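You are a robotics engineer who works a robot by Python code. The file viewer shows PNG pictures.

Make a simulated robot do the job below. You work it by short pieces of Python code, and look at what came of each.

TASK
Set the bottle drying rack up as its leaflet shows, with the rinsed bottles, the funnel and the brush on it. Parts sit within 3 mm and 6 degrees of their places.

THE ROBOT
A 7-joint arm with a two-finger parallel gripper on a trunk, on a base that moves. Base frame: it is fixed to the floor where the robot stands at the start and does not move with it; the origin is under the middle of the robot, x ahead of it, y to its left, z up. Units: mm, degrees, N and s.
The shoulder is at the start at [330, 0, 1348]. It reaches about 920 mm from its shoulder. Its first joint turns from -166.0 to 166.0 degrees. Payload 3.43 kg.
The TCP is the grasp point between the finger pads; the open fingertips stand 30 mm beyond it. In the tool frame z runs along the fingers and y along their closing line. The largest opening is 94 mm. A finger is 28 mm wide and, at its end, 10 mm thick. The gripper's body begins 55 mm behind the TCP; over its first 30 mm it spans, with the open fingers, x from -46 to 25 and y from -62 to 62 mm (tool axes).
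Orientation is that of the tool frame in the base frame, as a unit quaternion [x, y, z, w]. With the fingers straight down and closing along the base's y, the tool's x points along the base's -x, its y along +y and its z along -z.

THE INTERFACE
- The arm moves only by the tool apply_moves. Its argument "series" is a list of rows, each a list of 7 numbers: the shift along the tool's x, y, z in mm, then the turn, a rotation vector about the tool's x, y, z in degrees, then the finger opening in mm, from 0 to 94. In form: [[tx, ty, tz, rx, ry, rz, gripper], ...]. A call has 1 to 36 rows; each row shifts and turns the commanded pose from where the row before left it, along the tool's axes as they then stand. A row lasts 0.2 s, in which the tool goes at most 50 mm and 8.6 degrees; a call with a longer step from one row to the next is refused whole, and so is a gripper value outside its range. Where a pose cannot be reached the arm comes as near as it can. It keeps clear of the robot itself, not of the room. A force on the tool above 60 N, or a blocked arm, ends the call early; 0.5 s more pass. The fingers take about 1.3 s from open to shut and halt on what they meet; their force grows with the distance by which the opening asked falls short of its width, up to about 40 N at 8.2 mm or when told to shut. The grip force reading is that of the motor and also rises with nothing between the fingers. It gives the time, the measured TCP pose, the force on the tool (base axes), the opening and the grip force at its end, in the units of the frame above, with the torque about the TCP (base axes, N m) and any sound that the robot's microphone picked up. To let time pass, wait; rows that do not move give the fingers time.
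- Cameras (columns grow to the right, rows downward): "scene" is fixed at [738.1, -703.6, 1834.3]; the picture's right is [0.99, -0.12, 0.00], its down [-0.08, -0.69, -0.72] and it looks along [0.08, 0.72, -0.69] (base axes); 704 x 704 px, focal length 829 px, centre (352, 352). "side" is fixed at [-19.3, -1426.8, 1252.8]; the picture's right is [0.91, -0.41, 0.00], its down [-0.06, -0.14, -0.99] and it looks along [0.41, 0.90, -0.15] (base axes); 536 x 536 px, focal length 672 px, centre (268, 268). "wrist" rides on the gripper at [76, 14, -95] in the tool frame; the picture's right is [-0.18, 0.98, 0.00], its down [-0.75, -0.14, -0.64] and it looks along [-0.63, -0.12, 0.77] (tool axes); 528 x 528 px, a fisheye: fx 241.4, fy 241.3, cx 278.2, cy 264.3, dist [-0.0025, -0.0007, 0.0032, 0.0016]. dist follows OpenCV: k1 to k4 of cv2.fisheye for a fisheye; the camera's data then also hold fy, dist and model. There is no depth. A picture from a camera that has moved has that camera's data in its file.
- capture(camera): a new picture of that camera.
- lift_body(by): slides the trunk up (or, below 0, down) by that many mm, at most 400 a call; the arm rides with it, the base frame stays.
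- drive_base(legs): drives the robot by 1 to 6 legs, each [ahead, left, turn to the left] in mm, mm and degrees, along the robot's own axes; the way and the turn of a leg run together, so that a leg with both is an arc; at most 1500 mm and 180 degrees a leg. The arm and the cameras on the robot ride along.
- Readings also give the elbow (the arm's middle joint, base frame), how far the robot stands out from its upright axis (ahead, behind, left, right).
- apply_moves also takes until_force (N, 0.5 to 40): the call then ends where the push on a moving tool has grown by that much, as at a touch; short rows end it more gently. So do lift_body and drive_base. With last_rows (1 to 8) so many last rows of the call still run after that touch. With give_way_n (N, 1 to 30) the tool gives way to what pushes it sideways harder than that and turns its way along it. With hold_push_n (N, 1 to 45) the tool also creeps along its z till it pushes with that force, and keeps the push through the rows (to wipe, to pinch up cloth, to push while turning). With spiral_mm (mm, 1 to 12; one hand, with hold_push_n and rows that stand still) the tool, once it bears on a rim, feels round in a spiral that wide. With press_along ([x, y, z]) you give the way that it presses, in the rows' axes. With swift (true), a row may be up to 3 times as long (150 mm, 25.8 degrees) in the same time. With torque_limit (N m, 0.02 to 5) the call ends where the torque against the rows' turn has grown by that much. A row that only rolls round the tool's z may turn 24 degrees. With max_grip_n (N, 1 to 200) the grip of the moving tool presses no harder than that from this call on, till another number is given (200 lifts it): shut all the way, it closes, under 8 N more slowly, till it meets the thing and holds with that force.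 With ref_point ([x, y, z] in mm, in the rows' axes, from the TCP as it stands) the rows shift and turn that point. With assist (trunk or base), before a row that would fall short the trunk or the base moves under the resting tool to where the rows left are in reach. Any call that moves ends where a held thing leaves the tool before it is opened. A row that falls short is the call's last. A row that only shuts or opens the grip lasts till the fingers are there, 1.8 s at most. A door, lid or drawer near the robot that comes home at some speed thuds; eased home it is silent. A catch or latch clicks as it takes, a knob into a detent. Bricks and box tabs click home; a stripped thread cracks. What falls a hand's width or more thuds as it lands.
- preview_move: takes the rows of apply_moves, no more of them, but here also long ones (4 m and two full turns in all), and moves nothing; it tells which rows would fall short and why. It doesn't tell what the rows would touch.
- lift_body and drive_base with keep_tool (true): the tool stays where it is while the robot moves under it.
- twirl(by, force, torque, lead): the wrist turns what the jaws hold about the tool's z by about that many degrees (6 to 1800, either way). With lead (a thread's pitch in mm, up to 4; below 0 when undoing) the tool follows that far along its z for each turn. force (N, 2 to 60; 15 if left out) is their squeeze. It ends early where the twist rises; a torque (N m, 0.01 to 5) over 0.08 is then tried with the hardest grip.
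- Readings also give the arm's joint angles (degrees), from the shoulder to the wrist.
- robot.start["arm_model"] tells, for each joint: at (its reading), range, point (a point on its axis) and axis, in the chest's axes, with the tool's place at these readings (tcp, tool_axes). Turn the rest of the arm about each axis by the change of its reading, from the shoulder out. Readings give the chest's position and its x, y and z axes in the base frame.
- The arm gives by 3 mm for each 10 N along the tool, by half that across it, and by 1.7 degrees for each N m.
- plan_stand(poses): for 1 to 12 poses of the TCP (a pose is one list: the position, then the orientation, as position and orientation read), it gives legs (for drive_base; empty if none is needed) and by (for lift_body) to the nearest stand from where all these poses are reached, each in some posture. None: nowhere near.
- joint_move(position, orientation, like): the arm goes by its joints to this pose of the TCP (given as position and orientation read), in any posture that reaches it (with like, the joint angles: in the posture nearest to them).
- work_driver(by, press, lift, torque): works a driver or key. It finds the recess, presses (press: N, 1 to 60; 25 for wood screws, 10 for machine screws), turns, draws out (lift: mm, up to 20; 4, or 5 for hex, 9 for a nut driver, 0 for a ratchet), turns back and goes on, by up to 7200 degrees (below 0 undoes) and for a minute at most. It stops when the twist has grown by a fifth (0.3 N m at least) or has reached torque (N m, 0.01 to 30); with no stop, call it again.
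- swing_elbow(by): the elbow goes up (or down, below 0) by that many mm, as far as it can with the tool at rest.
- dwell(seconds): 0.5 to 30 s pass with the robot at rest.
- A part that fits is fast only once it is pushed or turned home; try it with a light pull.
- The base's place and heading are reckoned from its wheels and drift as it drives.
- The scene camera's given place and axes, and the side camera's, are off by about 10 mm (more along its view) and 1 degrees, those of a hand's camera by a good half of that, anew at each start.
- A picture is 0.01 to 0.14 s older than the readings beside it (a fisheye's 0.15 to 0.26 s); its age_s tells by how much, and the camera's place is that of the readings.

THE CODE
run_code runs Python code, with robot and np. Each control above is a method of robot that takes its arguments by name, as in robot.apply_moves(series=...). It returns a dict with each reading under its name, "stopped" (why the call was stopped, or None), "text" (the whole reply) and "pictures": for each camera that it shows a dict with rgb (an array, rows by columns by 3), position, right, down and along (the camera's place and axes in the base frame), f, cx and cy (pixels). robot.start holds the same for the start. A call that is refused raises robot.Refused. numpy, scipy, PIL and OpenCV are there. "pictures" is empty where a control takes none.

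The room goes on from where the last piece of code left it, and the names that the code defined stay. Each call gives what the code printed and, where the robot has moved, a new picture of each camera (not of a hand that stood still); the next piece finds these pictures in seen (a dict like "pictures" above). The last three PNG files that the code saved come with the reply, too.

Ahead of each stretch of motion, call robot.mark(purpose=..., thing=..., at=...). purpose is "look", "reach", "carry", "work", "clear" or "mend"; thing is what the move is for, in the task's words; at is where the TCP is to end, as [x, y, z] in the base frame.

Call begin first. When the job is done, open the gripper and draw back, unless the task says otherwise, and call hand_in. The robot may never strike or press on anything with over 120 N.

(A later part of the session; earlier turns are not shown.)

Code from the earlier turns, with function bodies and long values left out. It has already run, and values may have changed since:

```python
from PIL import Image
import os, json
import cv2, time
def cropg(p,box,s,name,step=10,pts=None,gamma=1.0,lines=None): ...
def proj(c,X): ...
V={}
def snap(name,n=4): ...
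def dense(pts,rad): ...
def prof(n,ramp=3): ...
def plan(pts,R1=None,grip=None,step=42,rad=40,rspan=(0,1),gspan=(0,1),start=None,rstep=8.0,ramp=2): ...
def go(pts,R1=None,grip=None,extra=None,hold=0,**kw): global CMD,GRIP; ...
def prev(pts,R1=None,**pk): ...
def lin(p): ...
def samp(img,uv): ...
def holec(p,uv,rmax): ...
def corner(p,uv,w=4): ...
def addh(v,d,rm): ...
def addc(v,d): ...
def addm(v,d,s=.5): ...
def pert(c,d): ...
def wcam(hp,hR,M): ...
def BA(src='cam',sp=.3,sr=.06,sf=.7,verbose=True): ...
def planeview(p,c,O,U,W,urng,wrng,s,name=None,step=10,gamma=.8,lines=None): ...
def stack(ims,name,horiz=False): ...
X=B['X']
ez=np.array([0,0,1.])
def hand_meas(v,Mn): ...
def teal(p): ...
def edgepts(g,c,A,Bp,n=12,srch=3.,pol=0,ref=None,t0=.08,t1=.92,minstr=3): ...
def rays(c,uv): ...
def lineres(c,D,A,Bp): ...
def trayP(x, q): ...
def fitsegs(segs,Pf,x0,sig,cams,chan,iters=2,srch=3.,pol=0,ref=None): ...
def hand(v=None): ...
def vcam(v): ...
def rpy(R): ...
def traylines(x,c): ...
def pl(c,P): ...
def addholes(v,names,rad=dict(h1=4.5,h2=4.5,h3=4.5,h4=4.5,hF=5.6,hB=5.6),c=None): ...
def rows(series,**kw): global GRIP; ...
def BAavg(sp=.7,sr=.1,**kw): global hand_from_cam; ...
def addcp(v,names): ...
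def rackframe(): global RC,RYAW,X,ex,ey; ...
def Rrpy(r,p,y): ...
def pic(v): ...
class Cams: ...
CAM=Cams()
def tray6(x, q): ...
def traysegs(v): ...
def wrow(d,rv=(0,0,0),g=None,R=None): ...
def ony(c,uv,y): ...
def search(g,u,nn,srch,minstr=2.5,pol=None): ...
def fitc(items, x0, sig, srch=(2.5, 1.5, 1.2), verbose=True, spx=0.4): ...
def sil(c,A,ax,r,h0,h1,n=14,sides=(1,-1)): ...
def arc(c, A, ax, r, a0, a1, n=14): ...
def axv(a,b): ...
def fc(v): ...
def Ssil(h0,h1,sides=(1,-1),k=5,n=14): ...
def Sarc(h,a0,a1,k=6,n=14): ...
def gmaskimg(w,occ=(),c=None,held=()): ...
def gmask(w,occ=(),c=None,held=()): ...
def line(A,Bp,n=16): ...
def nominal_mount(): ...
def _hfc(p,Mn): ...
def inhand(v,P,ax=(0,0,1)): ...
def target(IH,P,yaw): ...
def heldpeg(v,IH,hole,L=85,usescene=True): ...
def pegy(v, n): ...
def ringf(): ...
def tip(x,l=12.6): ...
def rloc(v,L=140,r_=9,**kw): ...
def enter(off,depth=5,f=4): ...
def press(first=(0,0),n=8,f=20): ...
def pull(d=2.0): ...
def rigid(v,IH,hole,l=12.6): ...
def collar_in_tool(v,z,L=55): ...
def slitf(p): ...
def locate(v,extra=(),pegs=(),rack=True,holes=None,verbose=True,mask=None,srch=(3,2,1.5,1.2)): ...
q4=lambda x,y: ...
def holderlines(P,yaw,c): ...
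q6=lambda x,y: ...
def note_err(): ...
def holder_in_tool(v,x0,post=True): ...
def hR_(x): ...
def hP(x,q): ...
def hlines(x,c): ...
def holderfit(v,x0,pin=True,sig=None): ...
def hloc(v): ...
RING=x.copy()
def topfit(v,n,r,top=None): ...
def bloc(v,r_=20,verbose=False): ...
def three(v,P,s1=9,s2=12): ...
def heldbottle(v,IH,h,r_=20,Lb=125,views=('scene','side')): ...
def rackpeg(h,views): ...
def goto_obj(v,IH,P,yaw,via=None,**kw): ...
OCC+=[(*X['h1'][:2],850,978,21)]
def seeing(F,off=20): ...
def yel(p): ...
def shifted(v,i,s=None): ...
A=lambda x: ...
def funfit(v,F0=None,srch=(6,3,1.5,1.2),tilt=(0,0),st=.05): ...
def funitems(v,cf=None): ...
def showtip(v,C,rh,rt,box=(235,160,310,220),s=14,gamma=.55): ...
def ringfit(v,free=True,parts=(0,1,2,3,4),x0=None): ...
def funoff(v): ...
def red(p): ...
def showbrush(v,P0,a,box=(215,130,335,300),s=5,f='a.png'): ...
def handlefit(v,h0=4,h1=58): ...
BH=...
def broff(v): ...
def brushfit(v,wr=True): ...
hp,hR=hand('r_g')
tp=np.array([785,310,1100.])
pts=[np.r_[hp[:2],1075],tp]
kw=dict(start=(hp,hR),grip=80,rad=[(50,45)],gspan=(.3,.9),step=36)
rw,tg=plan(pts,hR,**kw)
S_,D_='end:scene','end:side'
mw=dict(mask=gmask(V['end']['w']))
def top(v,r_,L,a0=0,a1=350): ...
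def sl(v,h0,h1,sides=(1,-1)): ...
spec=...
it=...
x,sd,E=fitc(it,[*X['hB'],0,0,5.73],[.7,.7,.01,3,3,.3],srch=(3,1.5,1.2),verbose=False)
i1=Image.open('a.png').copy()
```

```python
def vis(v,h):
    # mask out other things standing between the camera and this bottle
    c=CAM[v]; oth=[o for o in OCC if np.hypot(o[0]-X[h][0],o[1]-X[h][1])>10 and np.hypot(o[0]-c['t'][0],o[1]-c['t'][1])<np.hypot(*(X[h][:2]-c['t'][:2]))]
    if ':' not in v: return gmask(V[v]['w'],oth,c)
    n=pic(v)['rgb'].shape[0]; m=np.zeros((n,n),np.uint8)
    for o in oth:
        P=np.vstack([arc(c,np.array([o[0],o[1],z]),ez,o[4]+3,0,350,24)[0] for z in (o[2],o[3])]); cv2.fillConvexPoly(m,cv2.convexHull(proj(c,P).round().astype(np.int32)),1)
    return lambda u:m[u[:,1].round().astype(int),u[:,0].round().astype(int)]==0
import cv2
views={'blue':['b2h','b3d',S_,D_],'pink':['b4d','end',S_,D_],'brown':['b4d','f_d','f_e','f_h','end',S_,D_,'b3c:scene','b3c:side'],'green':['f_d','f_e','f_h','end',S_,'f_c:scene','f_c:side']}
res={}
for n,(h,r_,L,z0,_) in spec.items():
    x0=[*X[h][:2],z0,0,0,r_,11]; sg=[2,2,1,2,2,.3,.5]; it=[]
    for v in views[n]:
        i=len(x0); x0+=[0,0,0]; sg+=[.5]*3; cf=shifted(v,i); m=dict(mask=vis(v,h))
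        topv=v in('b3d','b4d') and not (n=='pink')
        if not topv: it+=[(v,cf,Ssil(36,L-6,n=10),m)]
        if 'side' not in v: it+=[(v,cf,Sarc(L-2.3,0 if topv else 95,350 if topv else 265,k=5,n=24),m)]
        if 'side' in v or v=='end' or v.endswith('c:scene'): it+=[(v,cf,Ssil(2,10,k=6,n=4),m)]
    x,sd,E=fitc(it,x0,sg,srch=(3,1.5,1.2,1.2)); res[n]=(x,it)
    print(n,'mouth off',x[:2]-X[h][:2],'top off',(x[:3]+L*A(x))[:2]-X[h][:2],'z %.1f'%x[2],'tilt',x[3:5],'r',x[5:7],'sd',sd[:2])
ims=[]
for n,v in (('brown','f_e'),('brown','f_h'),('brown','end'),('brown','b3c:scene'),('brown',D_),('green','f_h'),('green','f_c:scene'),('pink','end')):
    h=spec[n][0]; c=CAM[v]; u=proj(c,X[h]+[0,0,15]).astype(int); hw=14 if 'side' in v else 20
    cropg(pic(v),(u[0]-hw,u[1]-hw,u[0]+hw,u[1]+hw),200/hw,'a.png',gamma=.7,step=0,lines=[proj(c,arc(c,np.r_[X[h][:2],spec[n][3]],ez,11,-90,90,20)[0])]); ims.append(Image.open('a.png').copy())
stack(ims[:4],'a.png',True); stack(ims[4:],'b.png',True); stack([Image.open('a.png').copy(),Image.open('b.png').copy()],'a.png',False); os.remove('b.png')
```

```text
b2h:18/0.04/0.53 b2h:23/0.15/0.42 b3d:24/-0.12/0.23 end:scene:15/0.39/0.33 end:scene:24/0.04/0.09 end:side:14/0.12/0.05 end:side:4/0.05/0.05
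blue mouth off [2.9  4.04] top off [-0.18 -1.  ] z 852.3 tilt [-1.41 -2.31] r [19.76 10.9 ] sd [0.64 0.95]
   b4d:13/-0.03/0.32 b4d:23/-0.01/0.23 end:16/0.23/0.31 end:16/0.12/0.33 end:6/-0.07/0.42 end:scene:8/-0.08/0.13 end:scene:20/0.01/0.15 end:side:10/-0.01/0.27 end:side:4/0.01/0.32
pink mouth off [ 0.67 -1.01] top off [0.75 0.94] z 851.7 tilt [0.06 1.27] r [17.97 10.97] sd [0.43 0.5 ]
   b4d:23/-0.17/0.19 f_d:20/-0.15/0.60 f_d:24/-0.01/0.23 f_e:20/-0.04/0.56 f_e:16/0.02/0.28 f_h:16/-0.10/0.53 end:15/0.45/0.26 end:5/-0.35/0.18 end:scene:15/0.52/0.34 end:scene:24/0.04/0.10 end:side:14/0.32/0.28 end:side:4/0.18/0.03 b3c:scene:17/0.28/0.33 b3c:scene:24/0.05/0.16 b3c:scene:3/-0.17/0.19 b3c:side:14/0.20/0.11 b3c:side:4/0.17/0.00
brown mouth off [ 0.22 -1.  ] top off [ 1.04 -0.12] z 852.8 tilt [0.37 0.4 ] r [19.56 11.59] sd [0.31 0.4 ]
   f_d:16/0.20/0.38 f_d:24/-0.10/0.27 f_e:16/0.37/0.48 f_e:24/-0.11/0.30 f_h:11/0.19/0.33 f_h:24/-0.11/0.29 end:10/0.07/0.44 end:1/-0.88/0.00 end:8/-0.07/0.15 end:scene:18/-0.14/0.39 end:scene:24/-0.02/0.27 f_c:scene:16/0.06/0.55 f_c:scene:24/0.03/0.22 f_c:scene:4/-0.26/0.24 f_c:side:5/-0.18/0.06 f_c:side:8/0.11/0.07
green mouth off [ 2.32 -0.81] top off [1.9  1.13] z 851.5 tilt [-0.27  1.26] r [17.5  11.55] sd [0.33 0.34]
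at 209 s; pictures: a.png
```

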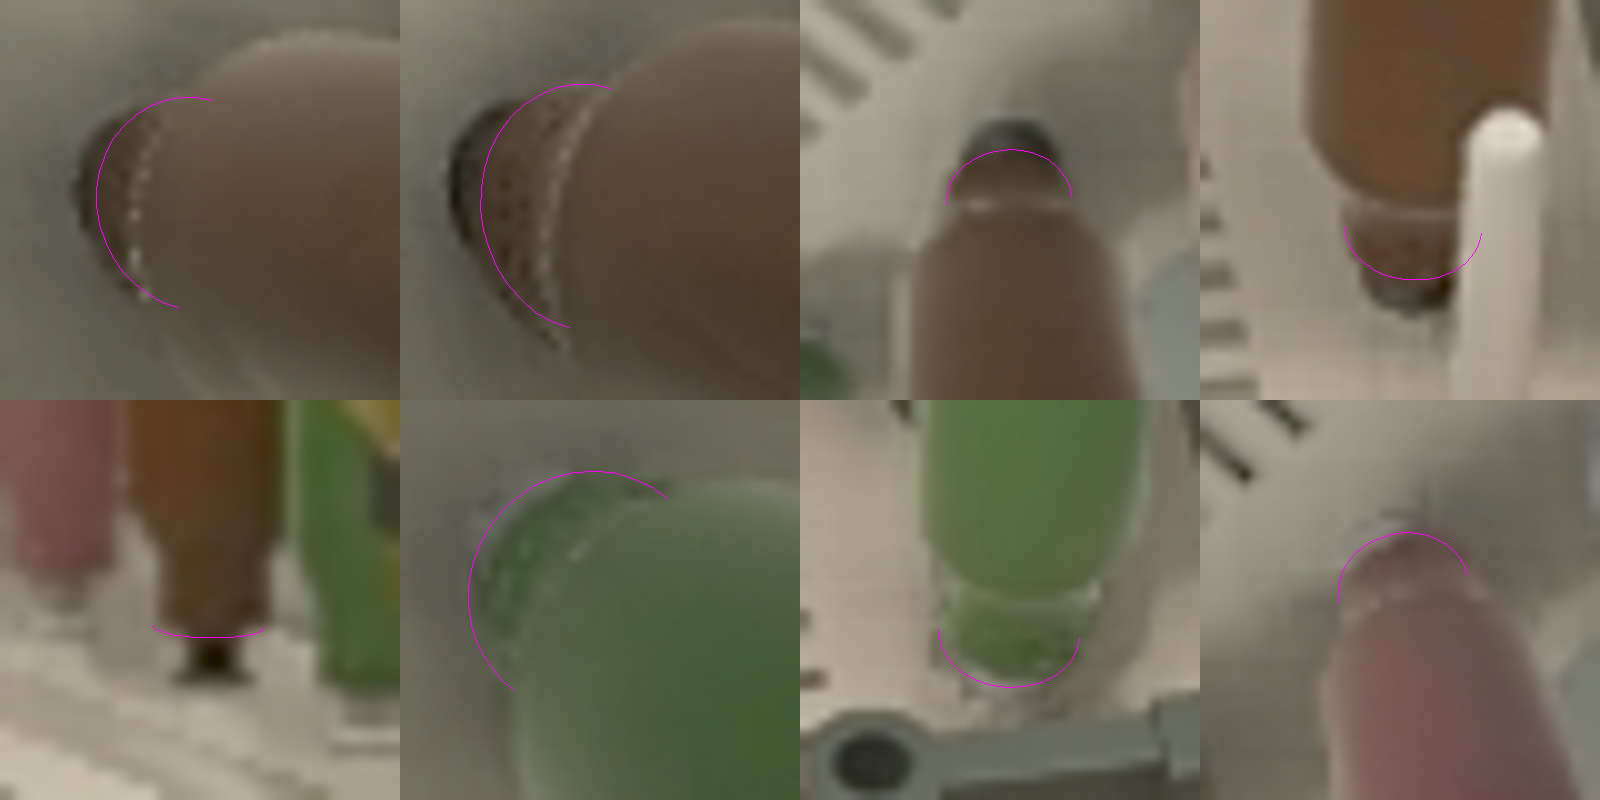

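```python
ims=[]
for n,v in (('blue','b2d'),('blue','b2f'),('blue','b2h'),('blue','r_g'),('blue','b2a:scene'),('blue',S_),('blue','b2a:side'),('blue',D_)):
    h=spec[n][0]; c=CAM[v]; u=proj(c,X[h]+[0,0,15]).astype(int); hw=14 if 'side' in v else 20
    cropg(pic(v),(u[0]-hw,u[1]-hw,u[0]+hw,u[1]+hw),200/hw,'a.png',gamma=.6,step=0,lines=[proj(c,arc(c,np.r_[X[h][:2],852.],ez,11.3,-90,90,20)[0])]); ims.append(Image.open('a.png').copy())
stack(ims[:4],'a.png',True); stack(ims[4:],'b.png',True); stack([Image.open('a.png').copy(),Image.open('b.png').copy()],'a.png',False); os.remove('b.png')
for n,vv in (('blue',['b2f','b2h','b2a:scene']),('green',['f_h','end','f_c:scene']),('brown',['f_h','end','b3c:scene'])):
    h=spec[n][0]
    it=[(v,fc(v),lambda x,c:arc(c,x[:3],ez,x[3],-75,75,14)) for v in vv]
    x,sd,E=fitc(it,[*X[h][:2],852,11.3],[3,3,.7,.4],srch=(1.5,1.2,1.2),verbose=False); print(n,x[:2]-X[h][:2],x[2:],sd[:2])
```

```text
blue [-1.   -1.38] [852.6   11.49] [0.37 0.46]
green [1.3  0.76] [852.04  11.6 ] [0.19 0.15]
brown [ 0.74 -0.88] [851.63  11.68] [0.25 0.21]
at 209 s; pictures: a.png
```

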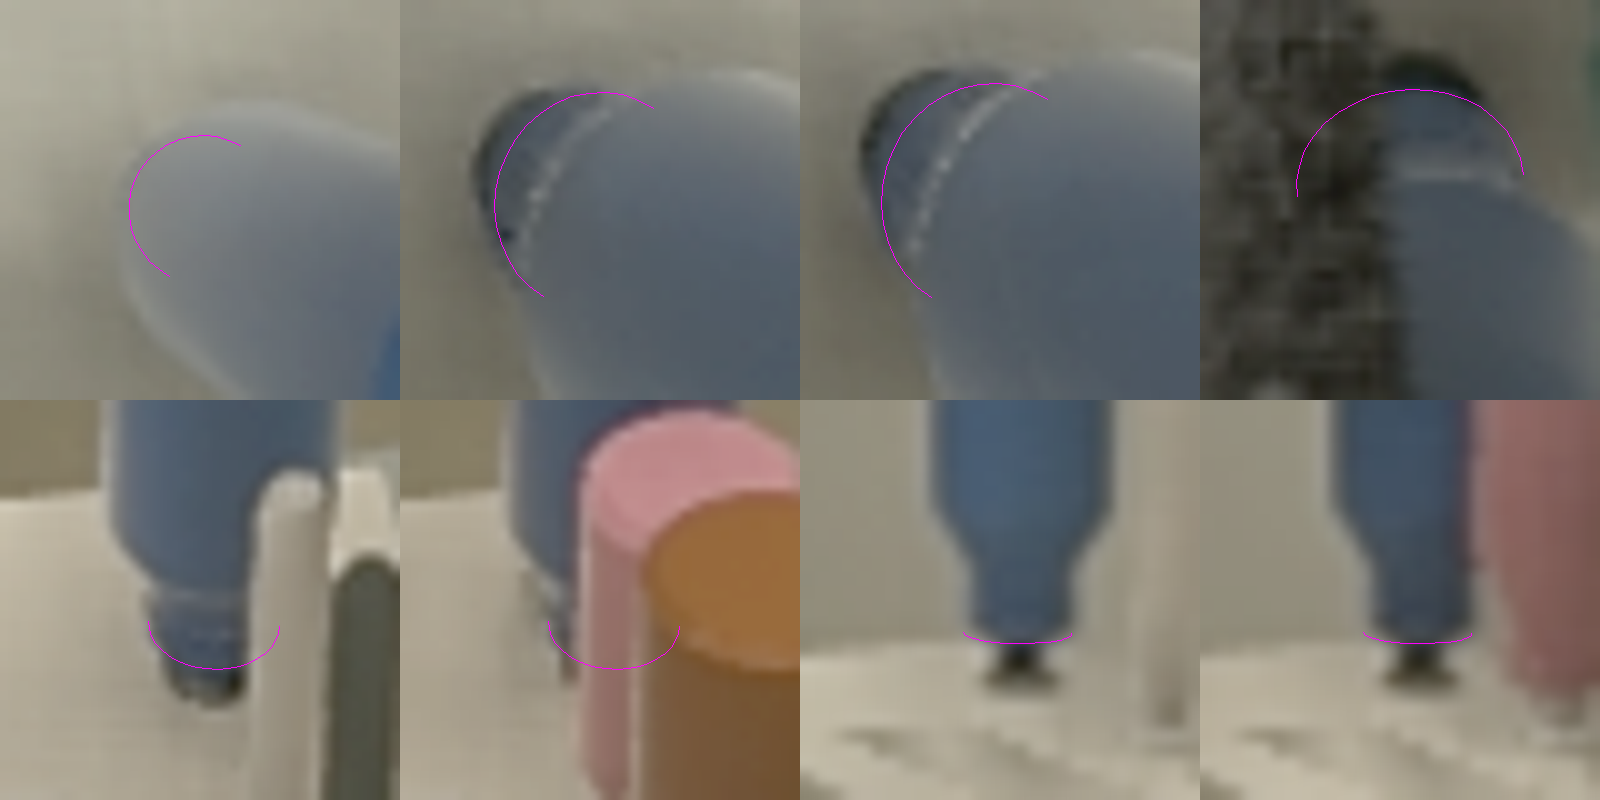

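Request:
hand_in()

```text
Handed in.
```

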